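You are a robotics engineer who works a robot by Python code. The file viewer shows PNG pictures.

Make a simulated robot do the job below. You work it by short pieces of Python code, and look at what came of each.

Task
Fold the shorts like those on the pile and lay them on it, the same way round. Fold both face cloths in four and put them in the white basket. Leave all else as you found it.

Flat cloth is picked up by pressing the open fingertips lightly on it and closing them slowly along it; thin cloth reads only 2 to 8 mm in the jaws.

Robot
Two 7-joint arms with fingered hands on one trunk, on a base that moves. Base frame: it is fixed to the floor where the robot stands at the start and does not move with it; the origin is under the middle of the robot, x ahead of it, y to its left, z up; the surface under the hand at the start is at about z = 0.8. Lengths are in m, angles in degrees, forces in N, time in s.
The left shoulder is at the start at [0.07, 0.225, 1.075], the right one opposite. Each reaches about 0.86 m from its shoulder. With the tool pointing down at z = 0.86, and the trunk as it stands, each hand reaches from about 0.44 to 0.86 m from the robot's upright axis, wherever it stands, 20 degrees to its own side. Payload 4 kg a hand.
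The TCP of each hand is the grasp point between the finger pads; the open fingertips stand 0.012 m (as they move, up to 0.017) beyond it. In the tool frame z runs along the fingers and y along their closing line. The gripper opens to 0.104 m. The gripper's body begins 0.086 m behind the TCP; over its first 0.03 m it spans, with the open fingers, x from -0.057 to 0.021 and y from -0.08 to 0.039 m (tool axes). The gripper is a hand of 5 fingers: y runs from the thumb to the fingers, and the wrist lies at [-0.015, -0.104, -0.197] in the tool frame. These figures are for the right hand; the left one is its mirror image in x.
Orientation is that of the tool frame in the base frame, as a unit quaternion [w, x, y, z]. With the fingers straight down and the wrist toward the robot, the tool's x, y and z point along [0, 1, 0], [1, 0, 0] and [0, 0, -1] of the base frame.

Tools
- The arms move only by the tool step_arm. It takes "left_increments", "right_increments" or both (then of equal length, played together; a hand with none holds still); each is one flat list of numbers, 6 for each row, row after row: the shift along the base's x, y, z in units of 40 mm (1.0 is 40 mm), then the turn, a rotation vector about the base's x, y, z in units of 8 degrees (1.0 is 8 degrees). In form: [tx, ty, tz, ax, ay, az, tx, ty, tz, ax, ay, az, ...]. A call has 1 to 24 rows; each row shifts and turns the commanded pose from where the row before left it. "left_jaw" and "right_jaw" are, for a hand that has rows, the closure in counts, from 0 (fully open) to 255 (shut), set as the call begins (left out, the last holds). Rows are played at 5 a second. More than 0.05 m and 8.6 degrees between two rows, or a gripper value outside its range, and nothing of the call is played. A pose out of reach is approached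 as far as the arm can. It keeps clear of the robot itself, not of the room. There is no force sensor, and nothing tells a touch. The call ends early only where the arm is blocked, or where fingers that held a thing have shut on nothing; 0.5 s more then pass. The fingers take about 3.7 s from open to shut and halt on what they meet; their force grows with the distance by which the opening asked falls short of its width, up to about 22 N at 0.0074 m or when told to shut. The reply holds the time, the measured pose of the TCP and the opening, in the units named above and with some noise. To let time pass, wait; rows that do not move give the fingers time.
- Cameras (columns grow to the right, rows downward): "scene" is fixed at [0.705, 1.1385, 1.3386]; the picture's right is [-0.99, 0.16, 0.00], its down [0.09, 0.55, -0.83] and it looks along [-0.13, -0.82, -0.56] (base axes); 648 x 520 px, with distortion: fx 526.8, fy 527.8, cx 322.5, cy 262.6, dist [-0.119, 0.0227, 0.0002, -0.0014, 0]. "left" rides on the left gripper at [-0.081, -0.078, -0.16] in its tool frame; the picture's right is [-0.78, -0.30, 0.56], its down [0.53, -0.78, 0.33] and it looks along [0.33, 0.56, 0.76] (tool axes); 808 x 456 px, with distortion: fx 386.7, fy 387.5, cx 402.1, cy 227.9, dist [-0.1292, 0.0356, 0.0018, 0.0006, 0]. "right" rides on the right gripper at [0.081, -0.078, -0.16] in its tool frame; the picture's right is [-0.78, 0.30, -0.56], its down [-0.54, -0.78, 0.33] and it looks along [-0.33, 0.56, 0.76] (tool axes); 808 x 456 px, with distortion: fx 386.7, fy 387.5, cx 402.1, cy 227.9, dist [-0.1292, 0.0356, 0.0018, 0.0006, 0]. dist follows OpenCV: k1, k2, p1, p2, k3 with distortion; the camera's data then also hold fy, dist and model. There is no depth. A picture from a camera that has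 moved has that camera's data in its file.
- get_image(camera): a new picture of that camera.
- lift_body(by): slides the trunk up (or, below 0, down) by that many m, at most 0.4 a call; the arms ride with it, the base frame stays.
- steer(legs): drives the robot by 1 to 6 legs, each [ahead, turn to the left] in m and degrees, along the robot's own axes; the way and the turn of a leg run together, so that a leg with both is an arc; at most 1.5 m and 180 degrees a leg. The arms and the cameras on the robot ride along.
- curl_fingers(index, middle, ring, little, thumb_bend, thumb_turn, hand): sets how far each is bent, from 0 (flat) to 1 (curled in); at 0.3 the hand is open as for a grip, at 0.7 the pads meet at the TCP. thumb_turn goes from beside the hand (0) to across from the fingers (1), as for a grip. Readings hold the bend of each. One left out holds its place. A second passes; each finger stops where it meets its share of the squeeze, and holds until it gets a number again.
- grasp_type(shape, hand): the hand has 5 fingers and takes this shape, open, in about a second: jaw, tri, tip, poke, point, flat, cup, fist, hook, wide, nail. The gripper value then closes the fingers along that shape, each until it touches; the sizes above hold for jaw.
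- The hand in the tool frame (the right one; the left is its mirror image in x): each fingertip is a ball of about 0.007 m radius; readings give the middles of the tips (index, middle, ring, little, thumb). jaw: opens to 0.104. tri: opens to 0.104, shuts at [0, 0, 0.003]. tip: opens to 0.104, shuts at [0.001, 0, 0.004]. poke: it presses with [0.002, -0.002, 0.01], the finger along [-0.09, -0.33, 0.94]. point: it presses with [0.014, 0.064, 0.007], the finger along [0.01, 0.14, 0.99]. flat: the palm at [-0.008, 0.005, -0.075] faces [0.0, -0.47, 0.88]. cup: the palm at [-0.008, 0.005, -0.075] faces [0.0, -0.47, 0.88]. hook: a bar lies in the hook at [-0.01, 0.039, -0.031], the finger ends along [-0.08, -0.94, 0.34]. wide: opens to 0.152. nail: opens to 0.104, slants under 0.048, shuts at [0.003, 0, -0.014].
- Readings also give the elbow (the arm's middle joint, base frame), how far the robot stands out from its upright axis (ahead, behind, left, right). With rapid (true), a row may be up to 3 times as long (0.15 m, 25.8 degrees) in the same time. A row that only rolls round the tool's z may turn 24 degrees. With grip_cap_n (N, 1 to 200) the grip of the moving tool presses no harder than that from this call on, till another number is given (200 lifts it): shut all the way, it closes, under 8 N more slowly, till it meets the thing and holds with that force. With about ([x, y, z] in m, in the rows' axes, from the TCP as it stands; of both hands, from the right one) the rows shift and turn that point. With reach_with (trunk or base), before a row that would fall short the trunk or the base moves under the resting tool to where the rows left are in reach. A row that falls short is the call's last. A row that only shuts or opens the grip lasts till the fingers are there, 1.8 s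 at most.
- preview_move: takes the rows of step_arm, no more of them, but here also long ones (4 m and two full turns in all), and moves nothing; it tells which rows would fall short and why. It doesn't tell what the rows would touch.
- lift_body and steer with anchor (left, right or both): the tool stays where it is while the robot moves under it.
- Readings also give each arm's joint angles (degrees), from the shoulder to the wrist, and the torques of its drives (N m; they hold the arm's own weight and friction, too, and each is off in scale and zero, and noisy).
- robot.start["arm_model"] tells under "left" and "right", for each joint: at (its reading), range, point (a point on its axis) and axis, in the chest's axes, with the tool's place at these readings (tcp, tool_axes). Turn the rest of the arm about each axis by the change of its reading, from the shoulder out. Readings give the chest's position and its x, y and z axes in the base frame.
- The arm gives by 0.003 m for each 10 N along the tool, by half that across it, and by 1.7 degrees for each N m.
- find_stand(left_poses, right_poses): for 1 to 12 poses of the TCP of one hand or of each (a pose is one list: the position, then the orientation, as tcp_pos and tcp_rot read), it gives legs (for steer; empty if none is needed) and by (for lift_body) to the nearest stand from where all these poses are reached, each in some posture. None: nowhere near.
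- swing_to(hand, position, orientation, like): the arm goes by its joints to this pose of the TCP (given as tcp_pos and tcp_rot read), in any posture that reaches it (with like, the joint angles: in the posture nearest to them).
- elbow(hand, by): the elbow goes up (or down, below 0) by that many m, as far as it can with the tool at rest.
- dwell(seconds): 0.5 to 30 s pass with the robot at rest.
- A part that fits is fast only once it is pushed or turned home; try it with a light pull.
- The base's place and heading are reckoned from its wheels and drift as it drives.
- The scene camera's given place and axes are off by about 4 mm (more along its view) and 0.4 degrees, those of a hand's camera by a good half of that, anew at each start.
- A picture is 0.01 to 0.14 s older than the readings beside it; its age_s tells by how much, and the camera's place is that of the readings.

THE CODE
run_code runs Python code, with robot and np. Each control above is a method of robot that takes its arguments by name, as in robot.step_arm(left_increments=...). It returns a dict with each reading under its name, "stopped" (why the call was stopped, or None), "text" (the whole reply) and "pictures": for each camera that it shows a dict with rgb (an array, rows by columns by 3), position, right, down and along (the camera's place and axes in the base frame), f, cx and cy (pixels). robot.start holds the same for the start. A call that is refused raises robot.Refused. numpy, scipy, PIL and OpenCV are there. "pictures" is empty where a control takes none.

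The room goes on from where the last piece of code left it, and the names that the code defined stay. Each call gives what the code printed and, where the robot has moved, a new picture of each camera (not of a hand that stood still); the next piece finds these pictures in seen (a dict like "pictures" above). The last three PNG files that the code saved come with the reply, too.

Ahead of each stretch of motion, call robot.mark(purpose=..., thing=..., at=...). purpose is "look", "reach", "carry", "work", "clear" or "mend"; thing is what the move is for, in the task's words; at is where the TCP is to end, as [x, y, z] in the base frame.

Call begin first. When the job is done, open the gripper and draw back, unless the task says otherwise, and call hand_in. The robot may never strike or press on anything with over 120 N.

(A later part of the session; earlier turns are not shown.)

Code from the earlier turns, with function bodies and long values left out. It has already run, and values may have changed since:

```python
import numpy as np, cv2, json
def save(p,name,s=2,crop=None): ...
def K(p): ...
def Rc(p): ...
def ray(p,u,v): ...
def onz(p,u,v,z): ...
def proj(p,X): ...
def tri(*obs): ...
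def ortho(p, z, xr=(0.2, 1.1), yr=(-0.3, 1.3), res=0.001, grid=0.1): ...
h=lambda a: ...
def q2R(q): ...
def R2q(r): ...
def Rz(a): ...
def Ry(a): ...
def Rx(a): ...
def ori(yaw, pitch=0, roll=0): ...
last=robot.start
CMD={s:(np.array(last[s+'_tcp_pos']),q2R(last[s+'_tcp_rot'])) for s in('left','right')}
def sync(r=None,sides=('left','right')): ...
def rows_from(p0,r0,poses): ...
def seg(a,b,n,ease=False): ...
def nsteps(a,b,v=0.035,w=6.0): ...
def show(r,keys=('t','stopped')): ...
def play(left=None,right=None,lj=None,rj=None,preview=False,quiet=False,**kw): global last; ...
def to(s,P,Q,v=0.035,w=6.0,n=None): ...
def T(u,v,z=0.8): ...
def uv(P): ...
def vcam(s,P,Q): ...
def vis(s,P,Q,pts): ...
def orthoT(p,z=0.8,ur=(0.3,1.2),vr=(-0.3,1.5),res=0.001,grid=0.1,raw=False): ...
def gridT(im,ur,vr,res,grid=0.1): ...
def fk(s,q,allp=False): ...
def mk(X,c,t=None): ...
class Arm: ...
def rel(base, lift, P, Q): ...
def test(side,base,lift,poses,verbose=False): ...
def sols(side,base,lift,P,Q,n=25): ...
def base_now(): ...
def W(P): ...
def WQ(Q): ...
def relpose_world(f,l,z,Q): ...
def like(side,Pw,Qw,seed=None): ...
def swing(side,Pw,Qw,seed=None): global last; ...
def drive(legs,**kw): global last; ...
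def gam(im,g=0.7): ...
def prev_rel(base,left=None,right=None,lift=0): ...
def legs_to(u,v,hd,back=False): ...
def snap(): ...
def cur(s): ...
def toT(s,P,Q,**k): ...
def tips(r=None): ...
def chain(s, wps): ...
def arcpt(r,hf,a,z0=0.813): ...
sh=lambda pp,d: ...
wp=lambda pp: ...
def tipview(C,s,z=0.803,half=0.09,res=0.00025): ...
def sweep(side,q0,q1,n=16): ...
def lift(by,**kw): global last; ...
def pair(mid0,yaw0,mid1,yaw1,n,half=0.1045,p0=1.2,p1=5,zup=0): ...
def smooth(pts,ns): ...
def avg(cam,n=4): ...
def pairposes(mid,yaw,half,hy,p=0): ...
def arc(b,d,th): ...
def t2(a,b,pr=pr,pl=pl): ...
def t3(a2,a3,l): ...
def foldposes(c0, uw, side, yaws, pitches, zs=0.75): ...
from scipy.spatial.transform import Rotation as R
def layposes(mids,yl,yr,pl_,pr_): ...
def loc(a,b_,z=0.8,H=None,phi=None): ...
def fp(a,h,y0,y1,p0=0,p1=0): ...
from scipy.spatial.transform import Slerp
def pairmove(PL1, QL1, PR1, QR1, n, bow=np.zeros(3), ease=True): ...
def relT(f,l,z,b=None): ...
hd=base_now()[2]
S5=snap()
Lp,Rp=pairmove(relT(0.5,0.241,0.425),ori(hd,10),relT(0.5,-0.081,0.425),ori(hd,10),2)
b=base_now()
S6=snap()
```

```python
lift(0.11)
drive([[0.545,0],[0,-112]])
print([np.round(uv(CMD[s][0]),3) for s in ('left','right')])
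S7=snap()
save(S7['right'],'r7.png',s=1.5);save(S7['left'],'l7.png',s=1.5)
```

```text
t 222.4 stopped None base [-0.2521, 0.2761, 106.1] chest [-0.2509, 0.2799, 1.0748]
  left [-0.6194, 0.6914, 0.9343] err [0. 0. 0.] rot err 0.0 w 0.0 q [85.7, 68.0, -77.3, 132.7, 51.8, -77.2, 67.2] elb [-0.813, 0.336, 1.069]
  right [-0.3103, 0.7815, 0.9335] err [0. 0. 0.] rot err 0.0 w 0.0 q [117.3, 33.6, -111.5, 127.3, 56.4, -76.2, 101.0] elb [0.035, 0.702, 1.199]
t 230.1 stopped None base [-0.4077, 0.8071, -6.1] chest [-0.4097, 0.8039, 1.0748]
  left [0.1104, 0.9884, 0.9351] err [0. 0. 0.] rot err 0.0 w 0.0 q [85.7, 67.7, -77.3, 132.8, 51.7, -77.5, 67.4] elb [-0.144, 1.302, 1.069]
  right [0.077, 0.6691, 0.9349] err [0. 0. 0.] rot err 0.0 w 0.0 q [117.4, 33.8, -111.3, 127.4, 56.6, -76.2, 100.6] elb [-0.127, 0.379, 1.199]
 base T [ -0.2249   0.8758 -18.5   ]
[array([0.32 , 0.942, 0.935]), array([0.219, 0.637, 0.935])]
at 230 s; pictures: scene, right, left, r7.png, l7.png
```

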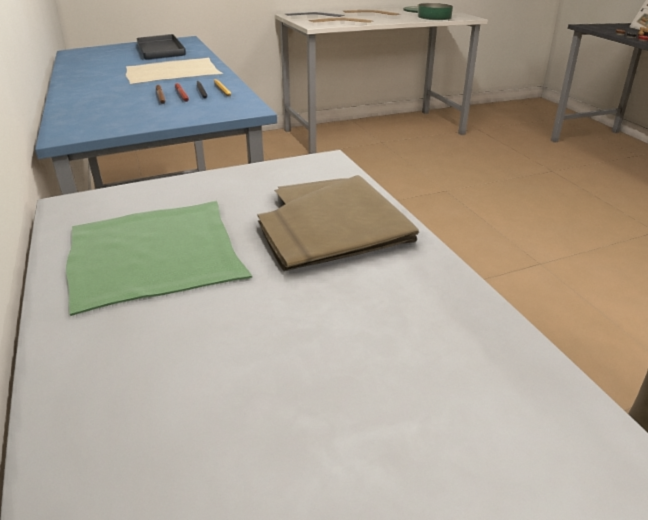

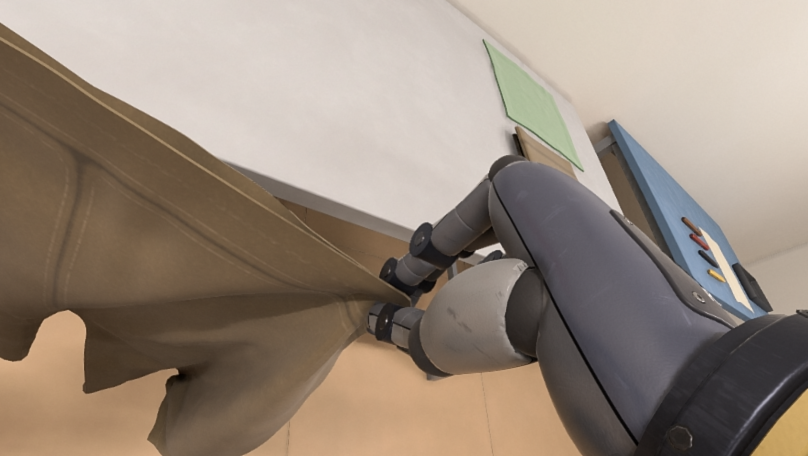

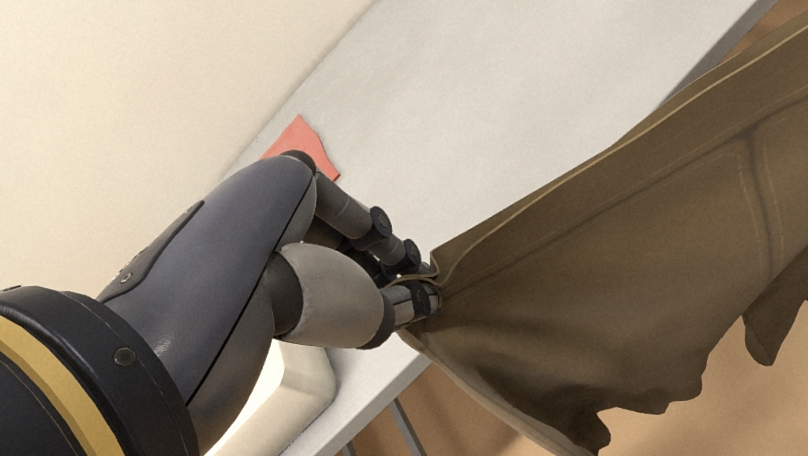

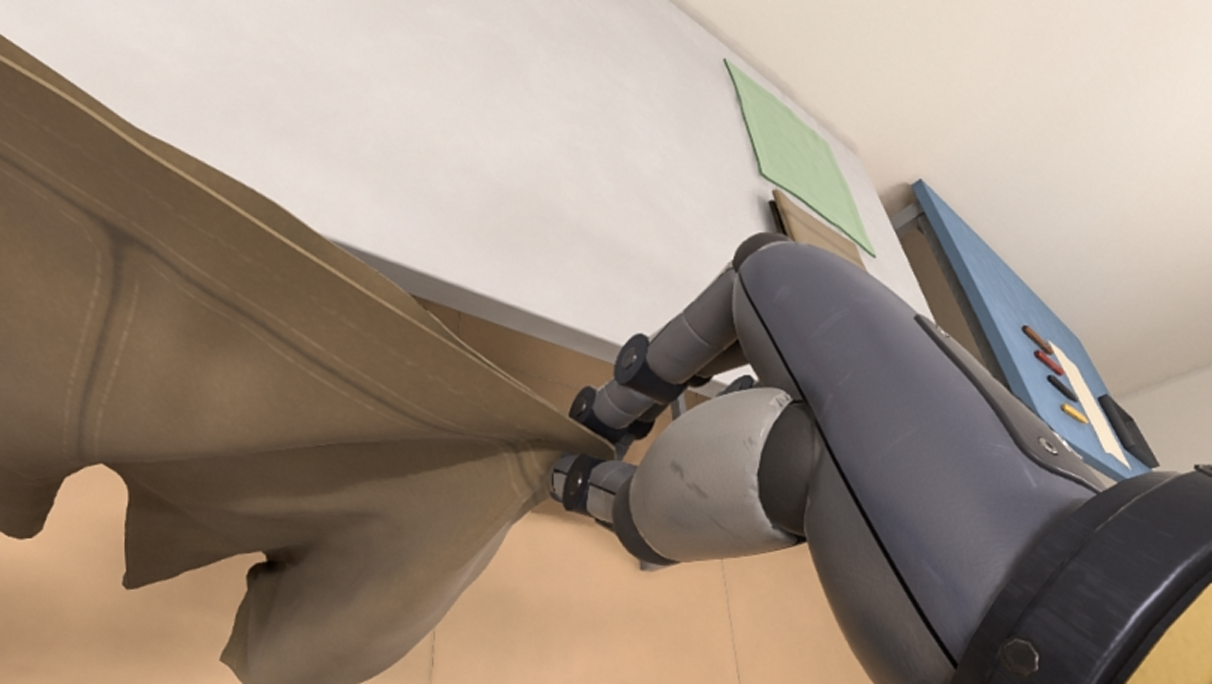

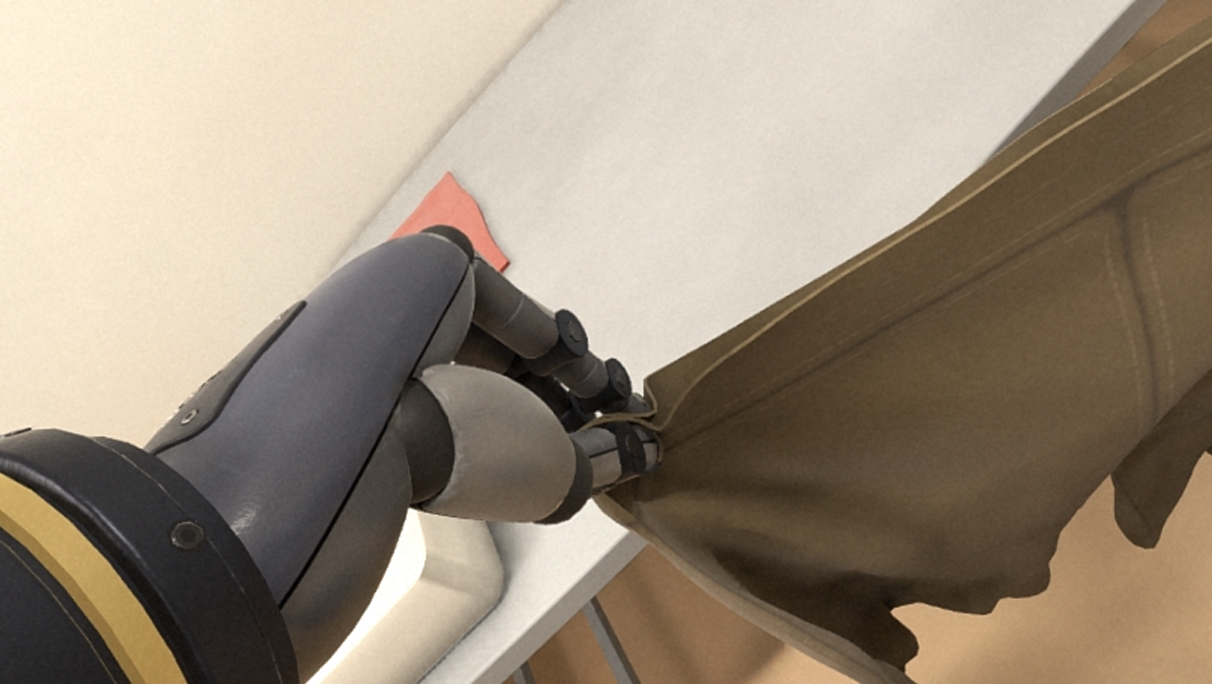

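```python
for nm,p,pts in [('R',S7['right'],[(724,59),(760,175),(875,256),(330,238),(620,347)]),('L',S7['left'],[(449,172),(510,264),(1150,0),(990,157),(445,680),(630,535)])]:
    for px in pts: print(nm,px,np.round(uv(onz(p,px[0]/1.5,px[1]/1.5,0.802)),3))
for px in [(70,313),(251,278),(217,202),(72,226),(340,150),(647,430)]: print('scene',px,np.round(uv(onz(S7['scene'],*px,0.802)),3))
```

```text
R (724, 59) [1.053 0.21  0.802]
R (760, 175) [0.751 0.219 0.802]
R (875, 256) [ 0.754 -0.089  0.802]
R (330, 238) [0.377 0.717 0.802]
R (620, 347) [0.374 0.505 0.802]
L (449, 172) [0.997 0.954 0.802]
L (510, 264) [0.693 0.963 0.802]
L (1150, 0) [0.375 0.587 0.802]
L (990, 157) [0.382 0.71  0.802]
L (445, 680) [0.4   1.166 0.802]
L (630, 535) [0.381 1.003 0.802]
scene (70, 313) [1.078 0.208 0.802]
scene (251, 278) [0.774 0.222 0.802]
scene (217, 202) [ 0.769 -0.084  0.802]
scene (72, 226) [ 1.076 -0.096  0.802]
scene (340, 150) [ 0.399 -0.258  0.802]
scene (647, 430) [0.393 0.735 0.802]
at 230 s; pictures: none, as the robot has not moved
```

```python
H0=np.array([0.53,0.671])
robot.mark(purpose='carry',thing='shorts (draw them flat onto the table)',at=list(T(*loc(0.458,-0.176,0.825))))
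drive([[0.50,-4]])
print([np.round(uv(CMD[s][0]),3) for s in ('left','right')])
S8=snap()
save(S8['scene'],'s8.png',s=1.5)
```

```text
t 234.0 stopped None base [0.0975, 0.7336, -9.8] chest [0.0997, 0.7346, 1.0748]
  left [0.6298, 0.8874, 0.9348] err [0. 0. 0.] rot err 0.0 w 0.0 q [85.7, 67.8, -77.2, 132.7, 51.8, -77.5, 67.4] elb [0.395, 1.216, 1.069]
  right [0.5773, 0.5709, 0.9348] err [0. 0. 0.] rot err 0.0 w 0.0 q [117.4, 33.8, -111.3, 127.4, 56.6, -76.3, 100.7] elb [0.356, 0.293, 1.199]
 base T [  0.2528   0.6956 -22.2   ]
[array([0.806, 0.732, 0.935]), array([0.686, 0.434, 0.935])]
at 234 s; pictures: scene, right, left, s8.png
```

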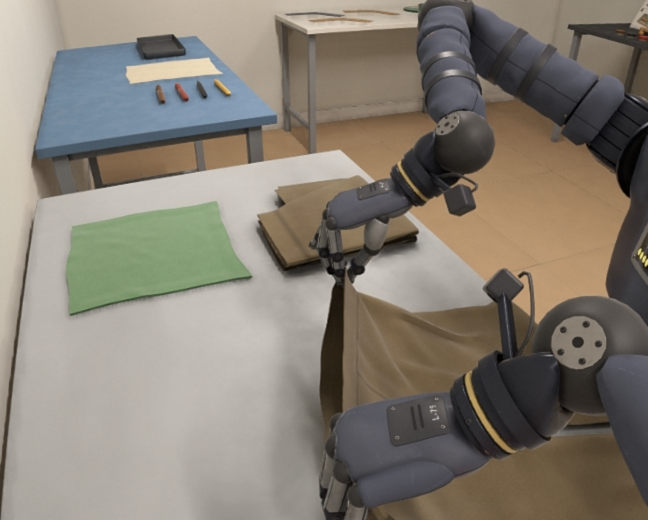

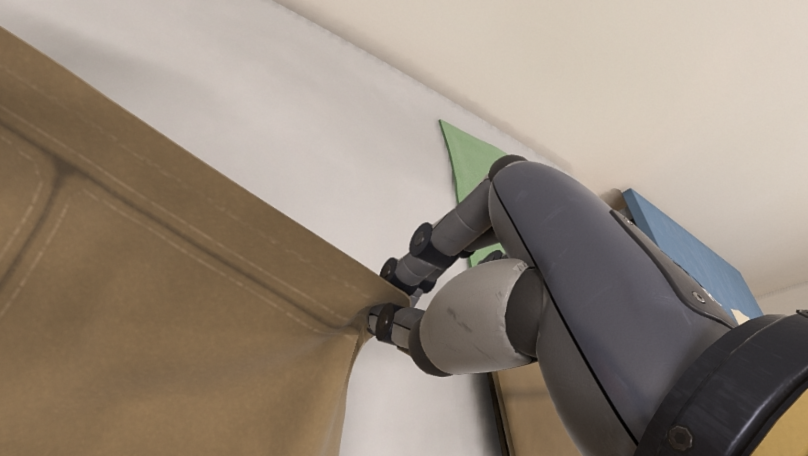

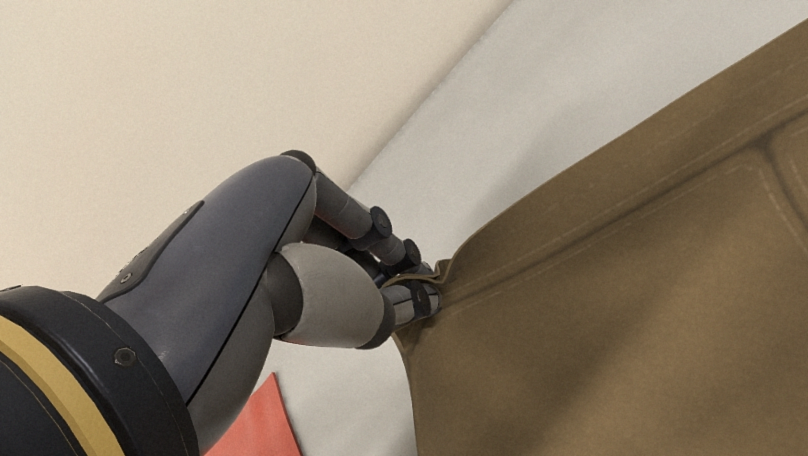

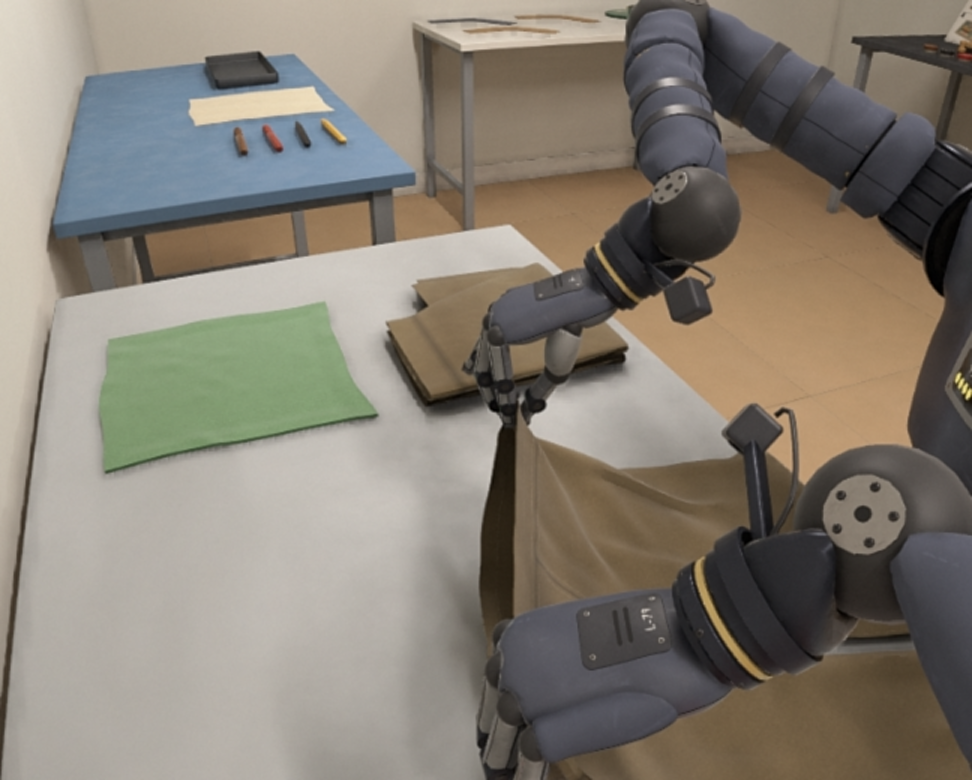

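```python
Lp,Rp=pairmove(loc(0.458,0.149,0.85),ori(-20,-5),loc(0.458,-0.176,0.85),ori(-20,-5),14,bow=np.array([0,0,-0.015]))
r=play(left=Lp,right=Rp,preview=True)
if 'every row is in reach' in r['text']:
    play(left=Lp,right=Rp)
    S9=snap()
    save(S9['scene'],'s9.png',s=1.5)
```

```text
every row is in reach
left fingertips at the last pose, as now bent (base frame): [[0.852, 0.848, 0.845], [0.845, 0.867, 0.848], [0.851, 0.884, 0.851], [0.855, 0.899, 0.862], [0.839, 0.851, 0.847]]
right fingertips at the last pose, as now bent (base frame): [[0.806, 0.54, 0.846], [0.806, 0.527, 0.844], [0.799, 0.507, 0.85], [0.838, 0.487, 0.859], [0.794, 0.536, 0.848]]
t 240.7 stopped None base [0.0974, 0.7336, -9.7] chest [0.099, 0.7348, 1.0754]
  left [0.8467, 0.8565, 0.8505] err [-0.0005  0.0002  0.0005] rot err 0.1 w 0.0 q [82.9, 34.1, -80.1, 65.0, 64.2, -65.9, 35.6] elb [0.511, 1.065, 1.044]
  right [0.8039, 0.5352, 0.8501] err [-0.0003  0.0011  0.0001] rot err 0.3 w 0.0 q [96.5, 12.9, -108.6, 55.3, 81.6, -55.9, 47.2] elb [0.442, 0.394, 1.106]
at 241 s; pictures: scene, right, left, s9.png
```

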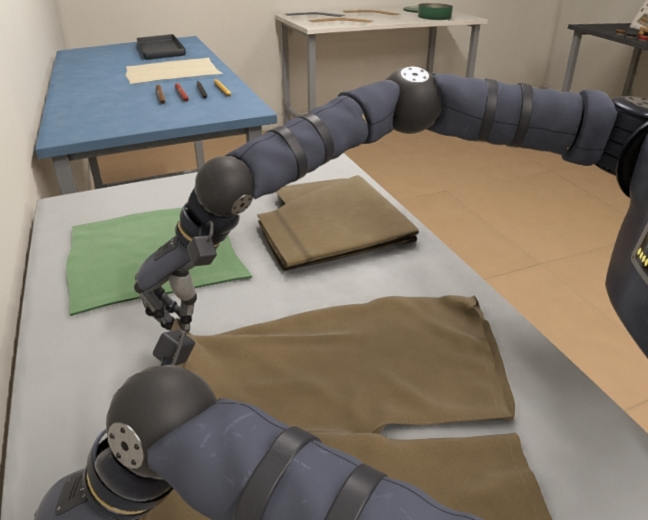

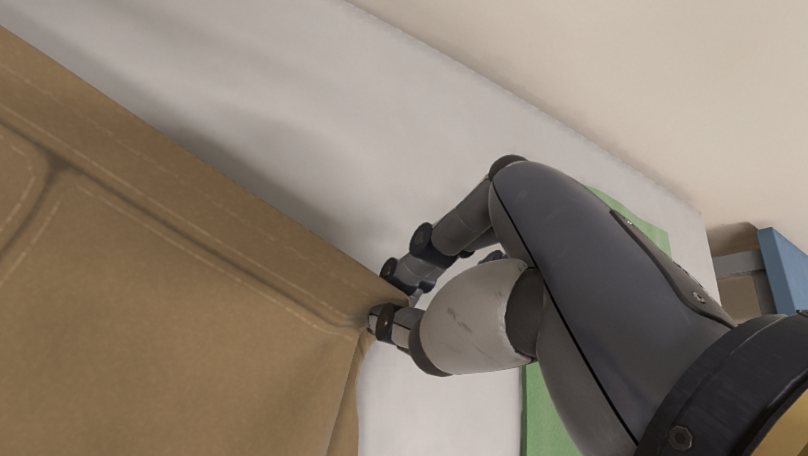

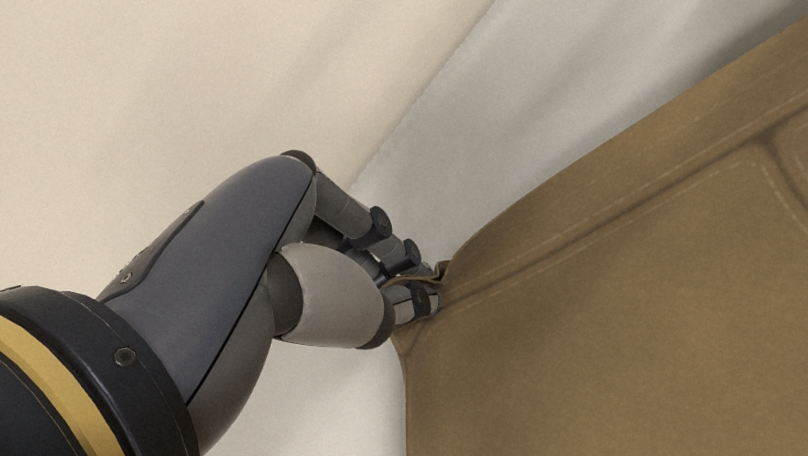

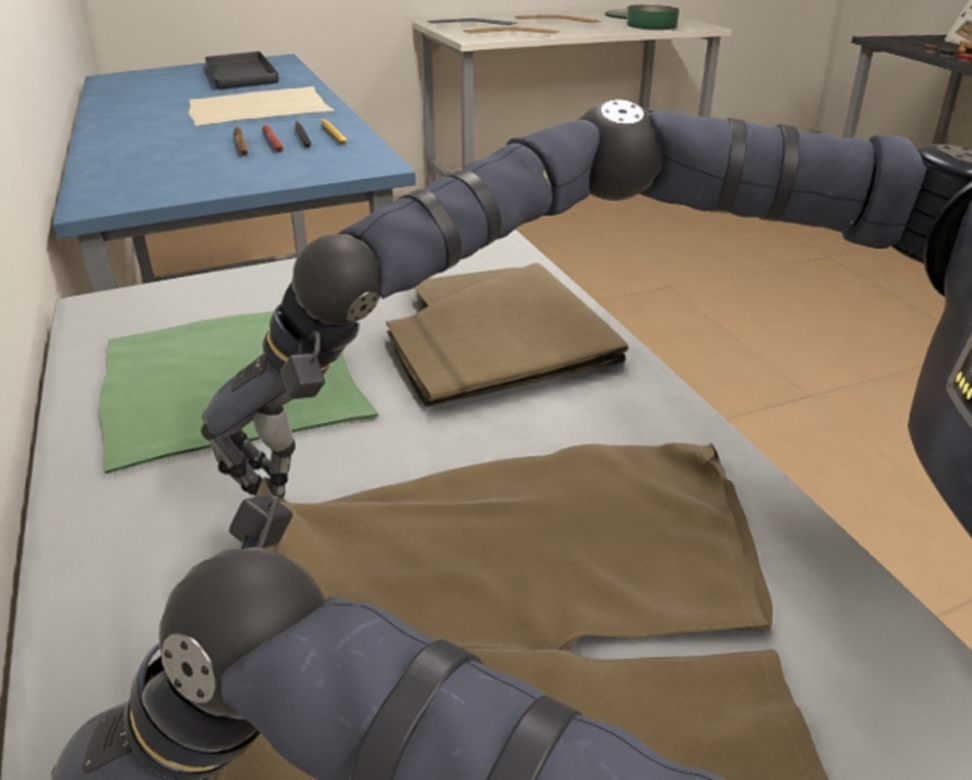

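```python
im=orthoT(avg('scene',4) if False else S9['scene'],z=0.803,ur=(0.35,1.15),vr=(0.15,0.85),res=0.0008,grid=0.1)
print(type(im))
from PIL import Image
(im if isinstance(im,Image.Image) else Image.fromarray(im)).save('o9.png')
save(S9['scene'],'s9c.png',s=5,crop=(400,270,560,460))
```

```text
<class 'numpy.ndarray'>
at 241 s; pictures: o9.png, s9c.png
```

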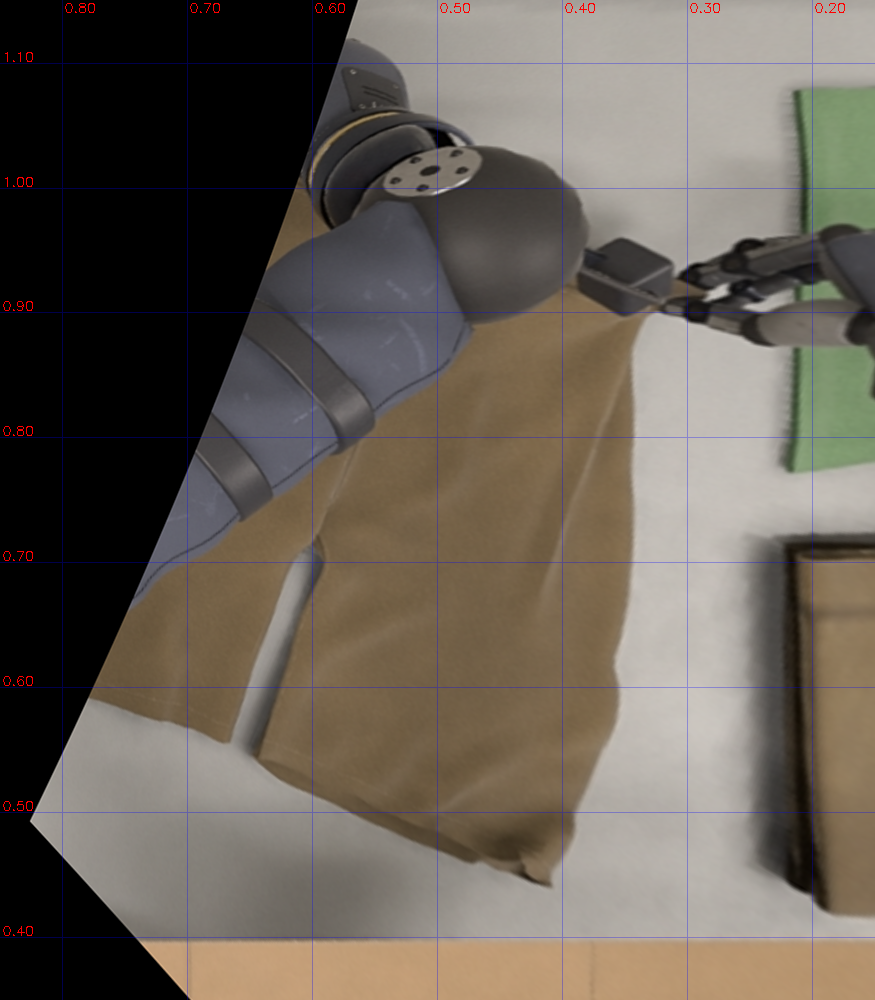

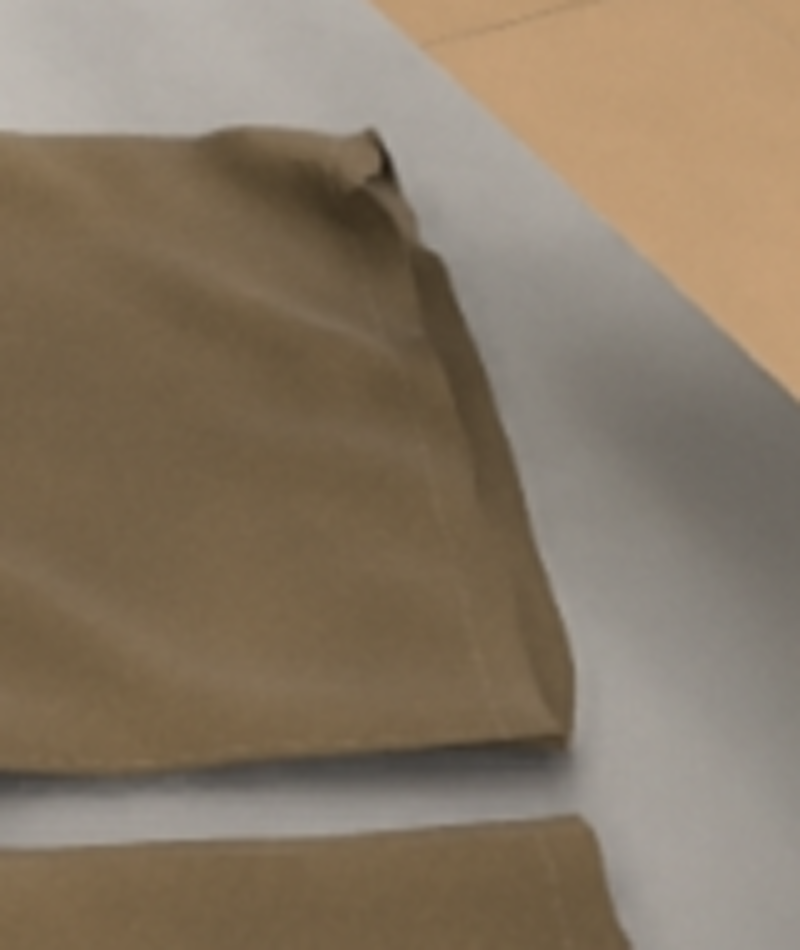

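```python
Lp,Rp=pairmove(loc(0.472,0.149,0.824),ori(-20,-3),loc(0.472,-0.176,0.824),ori(-20,-3),4)
play(left=Lp,right=Rp)
robot.mark(purpose='clear',thing='shorts',at=list(T(*loc(0.49,-0.176,0.95))))
play(left=[CMD['left']]*12,right=[CMD['right']]*12,lj=70,rj=70)
S10=snap()
save(S10['right'],'r10.png',s=1.5);save(S10['left'],'l10.png',s=1.5)
```

```text
t 241.9 stopped None base [0.0974, 0.7336, -9.7] chest [0.099, 0.7347, 1.0754]
  left [0.8601, 0.8549, 0.8245] err [-0.001   0.0005  0.0005] rot err 0.5 w 0.0 q [80.3, 32.5, -80.1, 61.5, 62.3, -61.3, 35.0] elb [0.513, 1.057, 1.03]
  right [0.8176, 0.5326, 0.8236] err [-0.0005  0.0003 -0.0004] rot err 0.2 w 0.0 q [93.1, 11.3, -108.7, 51.1, 79.3, -52.2, 46.8] elb [0.446, 0.402, 1.087]
t 245.2 stopped None base [0.0974, 0.7336, -9.7] chest [0.099, 0.7348, 1.0754]
  left [0.8603, 0.8547, 0.8243] err [-0.0008  0.0003  0.0003] rot err 0.3 w 0.0734 q [80.3, 32.5, -80.2, 61.5, 62.2, -61.3, 35.1] elb [0.513, 1.057, 1.03]
  right [0.8176, 0.5321, 0.8241] err [-0.0005 -0.0002  0.0001] rot err 0.1 w 0.0748 q [93.1, 11.3, -108.7, 51.2, 79.3, -52.1, 46.8] elb [0.446, 0.402, 1.087]
at 245 s; pictures: scene, right, left, r10.png, l10.png
```

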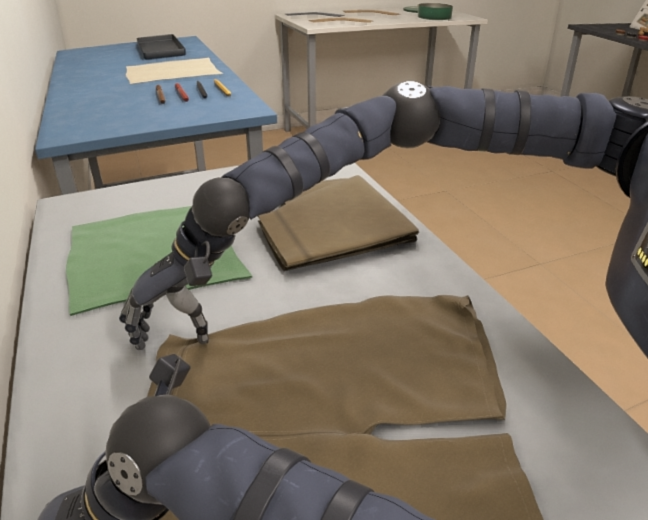

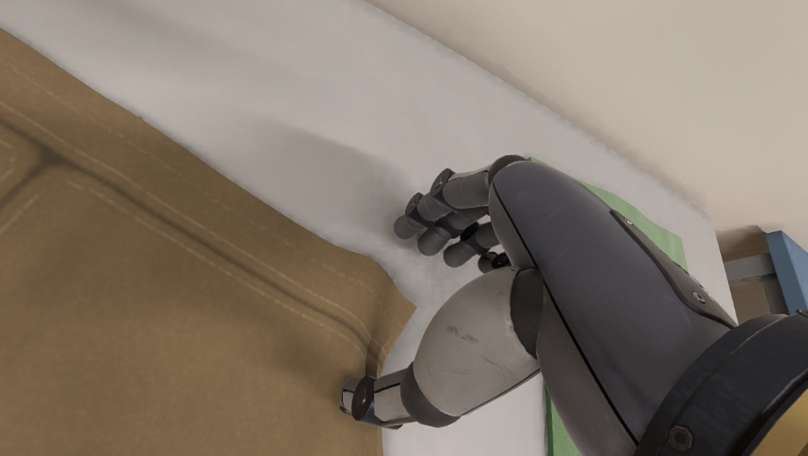

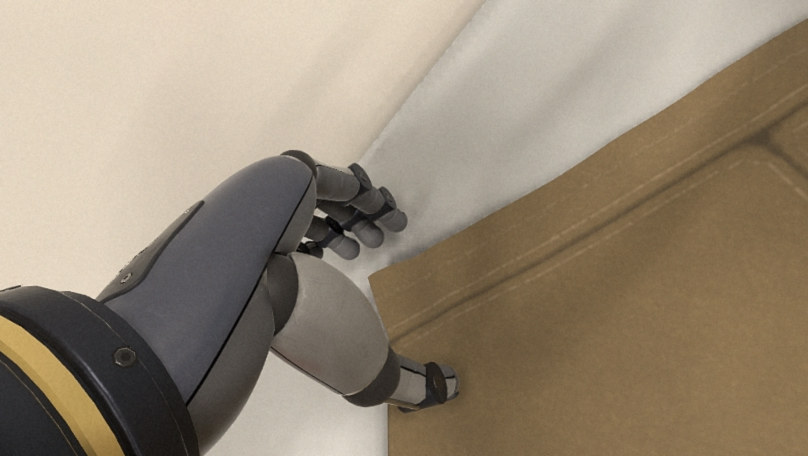

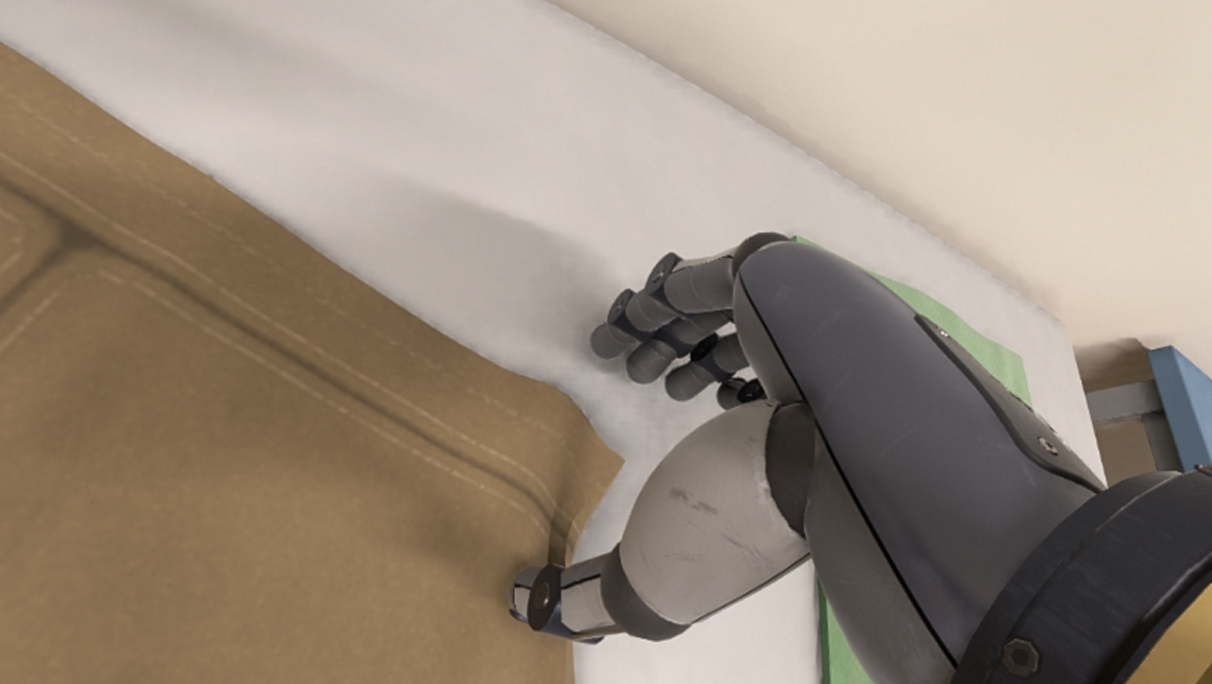

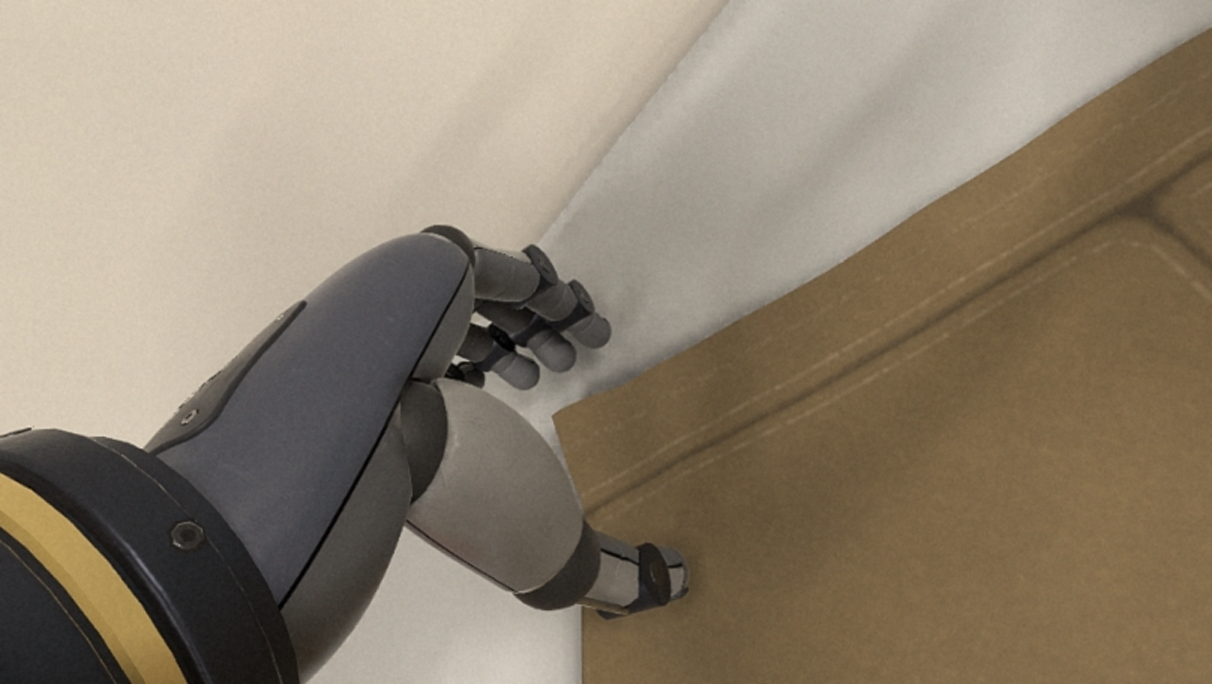

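```python
Lp=chain('left',[(loc(0.472,0.149,0.90),ori(-20,0),4),(loc(0.44,0.149,0.99),ori(-20,0),4)])
Rp=chain('right',[(loc(0.472,-0.176,0.90),ori(-20,0),4),(loc(0.44,-0.19,0.99),ori(-20,0),4)])
play(left=Lp,right=Rp,lj=150,rj=150)
S11=snap()
def sv(im,name): Image.fromarray(im).save(name)
sv(orthoT(S11['left'],z=0.803,ur=(0.5,1.15),vr=(0.2,1.05),res=0.0008),'oL.png')
sv(orthoT(S11['right'],z=0.803,ur=(0.5,1.15),vr=(0.1,0.95),res=0.0008),'oR.png')
```

```text
t 247.8 stopped None base [0.0974, 0.7336, -9.7] chest [0.0992, 0.7347, 1.0761]
  left [0.8292, 0.8584, 0.9909] err [-0.0002 -0.0003  0.0009] rot err 0.2 w 0.0428 q [94.8, 37.8, -77.4, 73.5, 66.7, -76.2, 37.5] elb [0.503, 1.085, 1.103]
  right [0.7839, 0.5216, 0.9903] err [-0.0007 -0.001   0.0003] rot err 0.2 w 0.0432 q [109.9, 19.5, -105.2, 65.9, 83.6, -63.9, 48.3] elb [0.412, 0.361, 1.179]
at 248 s; pictures: scene, right, left, oL.png, oR.png
```

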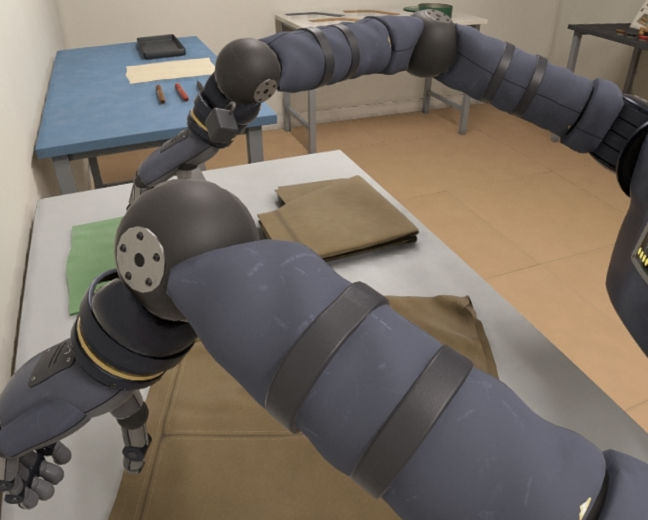

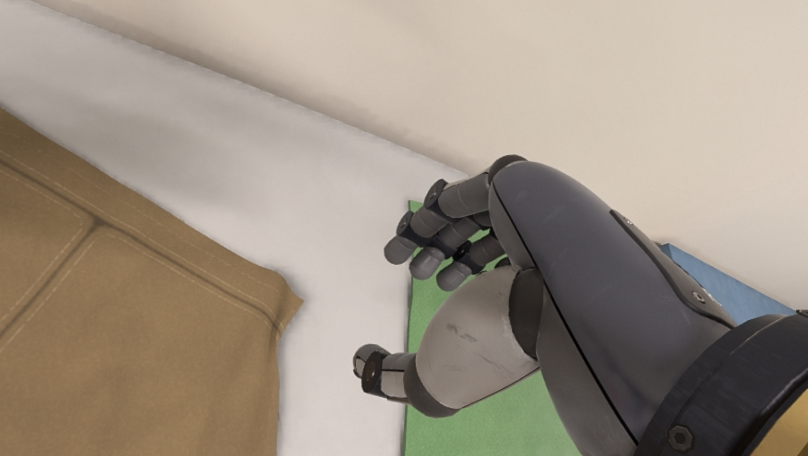

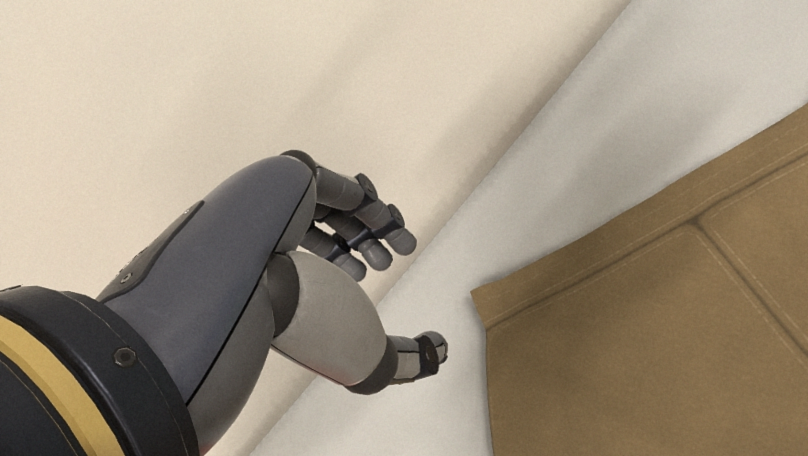

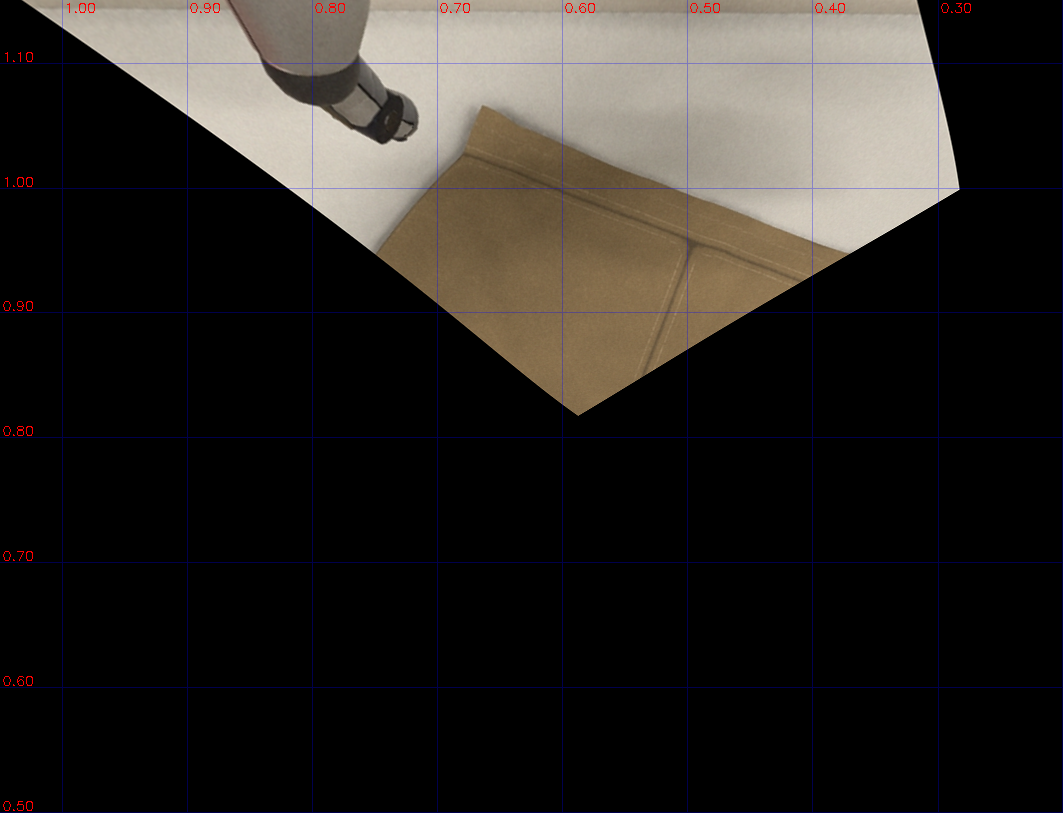

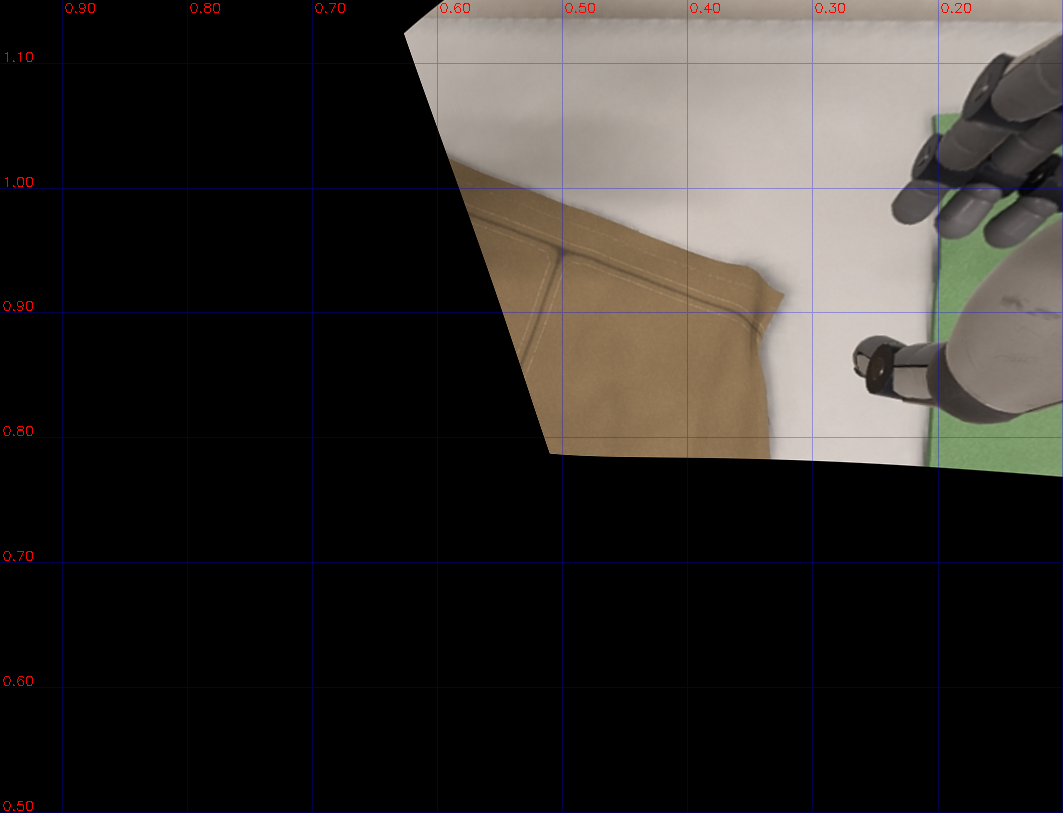

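```python
hd=base_now()[2]
robot.mark(purpose='reach',thing='shorts (left side seam, for the lengthwise fold)',at=[float(x) for x in T(0.66,0.93,0.815)])
Lp=toT('left',relT(0.62,0.08,1.03),ori(hd,0),n=8);Rp=toT('right',relT(0.56,-0.36,1.03),ori(hd,0),n=8)
r=play(left=Lp,right=Rp,preview=True)
if 'every row is in reach' in r['text']:
    play(left=Lp,right=Rp)
    S12=snap()
    lg=legs_to(0.305,0.33,55);print(lg)
    drive(lg[:2])
    S13=snap()
    sv(orthoT(S13['scene'],z=0.803,ur=(0.35,1.15),vr=(0.15,0.85),res=0.0008),'o13.png')
```

```text
every row is in reach
left fingertips at the last pose, as now bent (base frame): [[0.749, 0.697, 1.027], [0.752, 0.714, 1.027], [0.755, 0.73, 1.031], [0.76, 0.745, 1.043], [0.692, 0.713, 1.028]]
right fingertips at the last pose, as now bent (base frame): [[0.617, 0.285, 1.026], [0.615, 0.268, 1.026], [0.612, 0.253, 1.029], [0.612, 0.237, 1.043], [0.558, 0.289, 1.027]]
t 250.0 stopped None base [0.0974, 0.7336, -9.7] chest [0.0993, 0.7351, 1.0753]
  left [0.7211, 0.7081, 1.031] err [-0.001   0.0001  0.001 ] rot err 0.3 w 0.0428 q [100.1, 25.4, -77.1, 87.9, 65.9, -89.8, 59.8] elb [0.522, 1.018, 1.133]
  right [0.5879, 0.2843, 1.0303] err [-0.0009 -0.0001  0.0003] rot err 0.1 w 0.0432 q [124.6, 68.3, -106.2, 100.9, 85.3, -72.3, 33.8] elb [0.198, 0.186, 1.15]
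[[0, np.float64(-59.75892774754553)], [np.float64(0.36932187858289683), 0], [0, np.float64(136.85892774754552)]]
t 255.1 stopped None base [0.231, 0.3879, -70.0] chest [0.2257, 0.3867, 1.0754]
  left [0.5074, -0.1691, 1.0319] err [0. 0. 0.] rot err 0.0 w 0.0428 q [99.9, 25.5, -76.9, 87.8, 66.0, -89.5, 59.2] elb [0.681, 0.156, 1.133]
  right [0.0729, -0.2605, 1.0314] err [0. 0. 0.] rot err 0.0 w 0.0432 q [124.5, 68.3, -106.0, 100.9, 85.3, -72.4, 33.8] elb [-0.202, 0.029, 1.15]
 base T [  0.3089   0.3292 -82.4   ]
at 255 s; pictures: scene, right, left, o13.png
```

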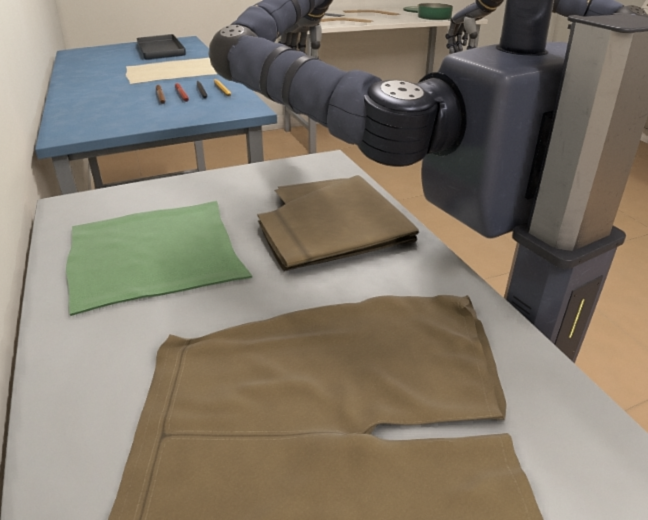

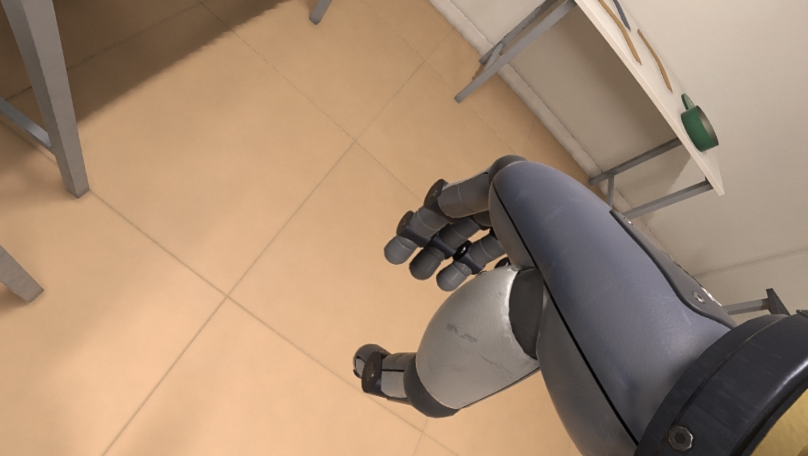

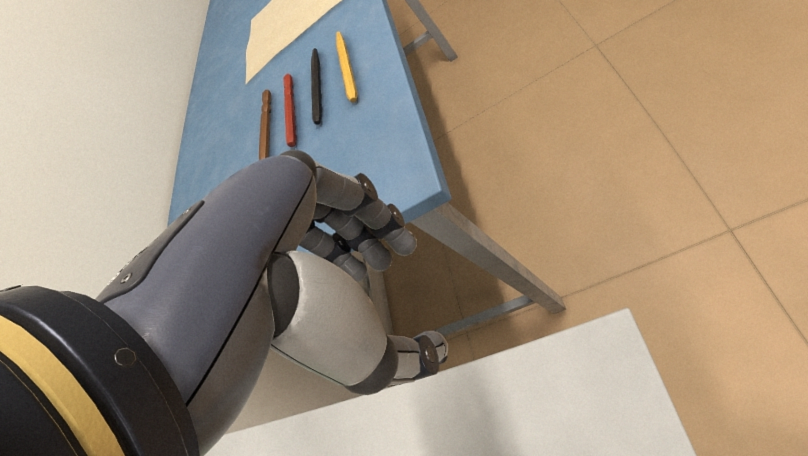

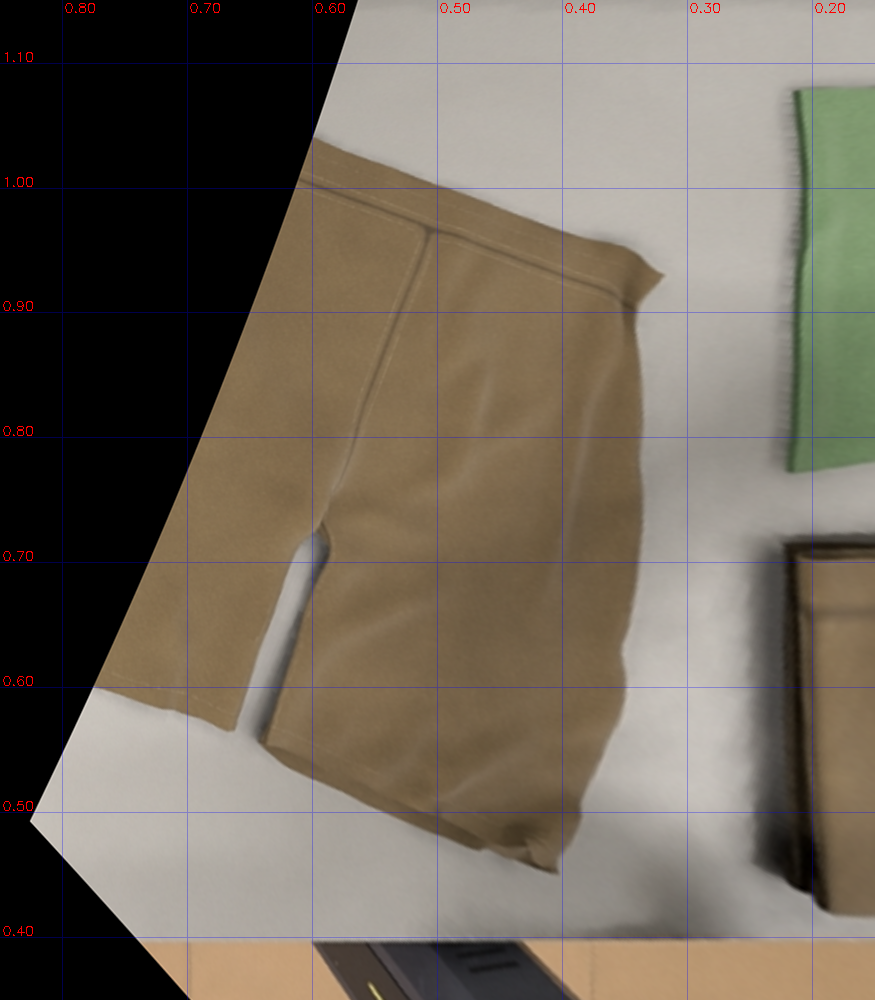

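```python
drive([[0,136]])
print([np.round(uv(CMD[s][0]),3) for s in ('left','right')])
S14=snap()
sv(orthoT(S14['left'],z=0.803,ur=(0.35,1.15),vr=(0.45,1.4),res=0.0008),'oL.png')
sv(orthoT(S14['right'],z=0.803,ur=(0.35,1.15),vr=(0.2,1.15),res=0.0008),'oR.png')
```

```text
t 260.8 stopped None base [0.2265, 0.3845, 62.1] chest [0.2265, 0.3856, 1.0753]
  left [0.4497, 0.9676, 1.0306] err [0. 0. 0.] rot err 0.0 w 0.0428 q [99.8, 25.5, -76.9, 87.8, 65.9, -89.5, 59.2] elb [0.092, 0.877, 1.132]
  right [0.8089, 0.7058, 1.0308] err [0. 0. 0.] rot err 0.0 w 0.0432 q [124.5, 68.3, -105.9, 100.9, 85.3, -72.5, 33.8] elb [0.778, 0.306, 1.15]
 base T [ 0.3038  0.3269 49.7   ]
[array([0.647, 0.848, 1.031]), array([0.942, 0.516, 1.031])]
at 261 s; pictures: scene, right, left, oL.png, oR.png
```

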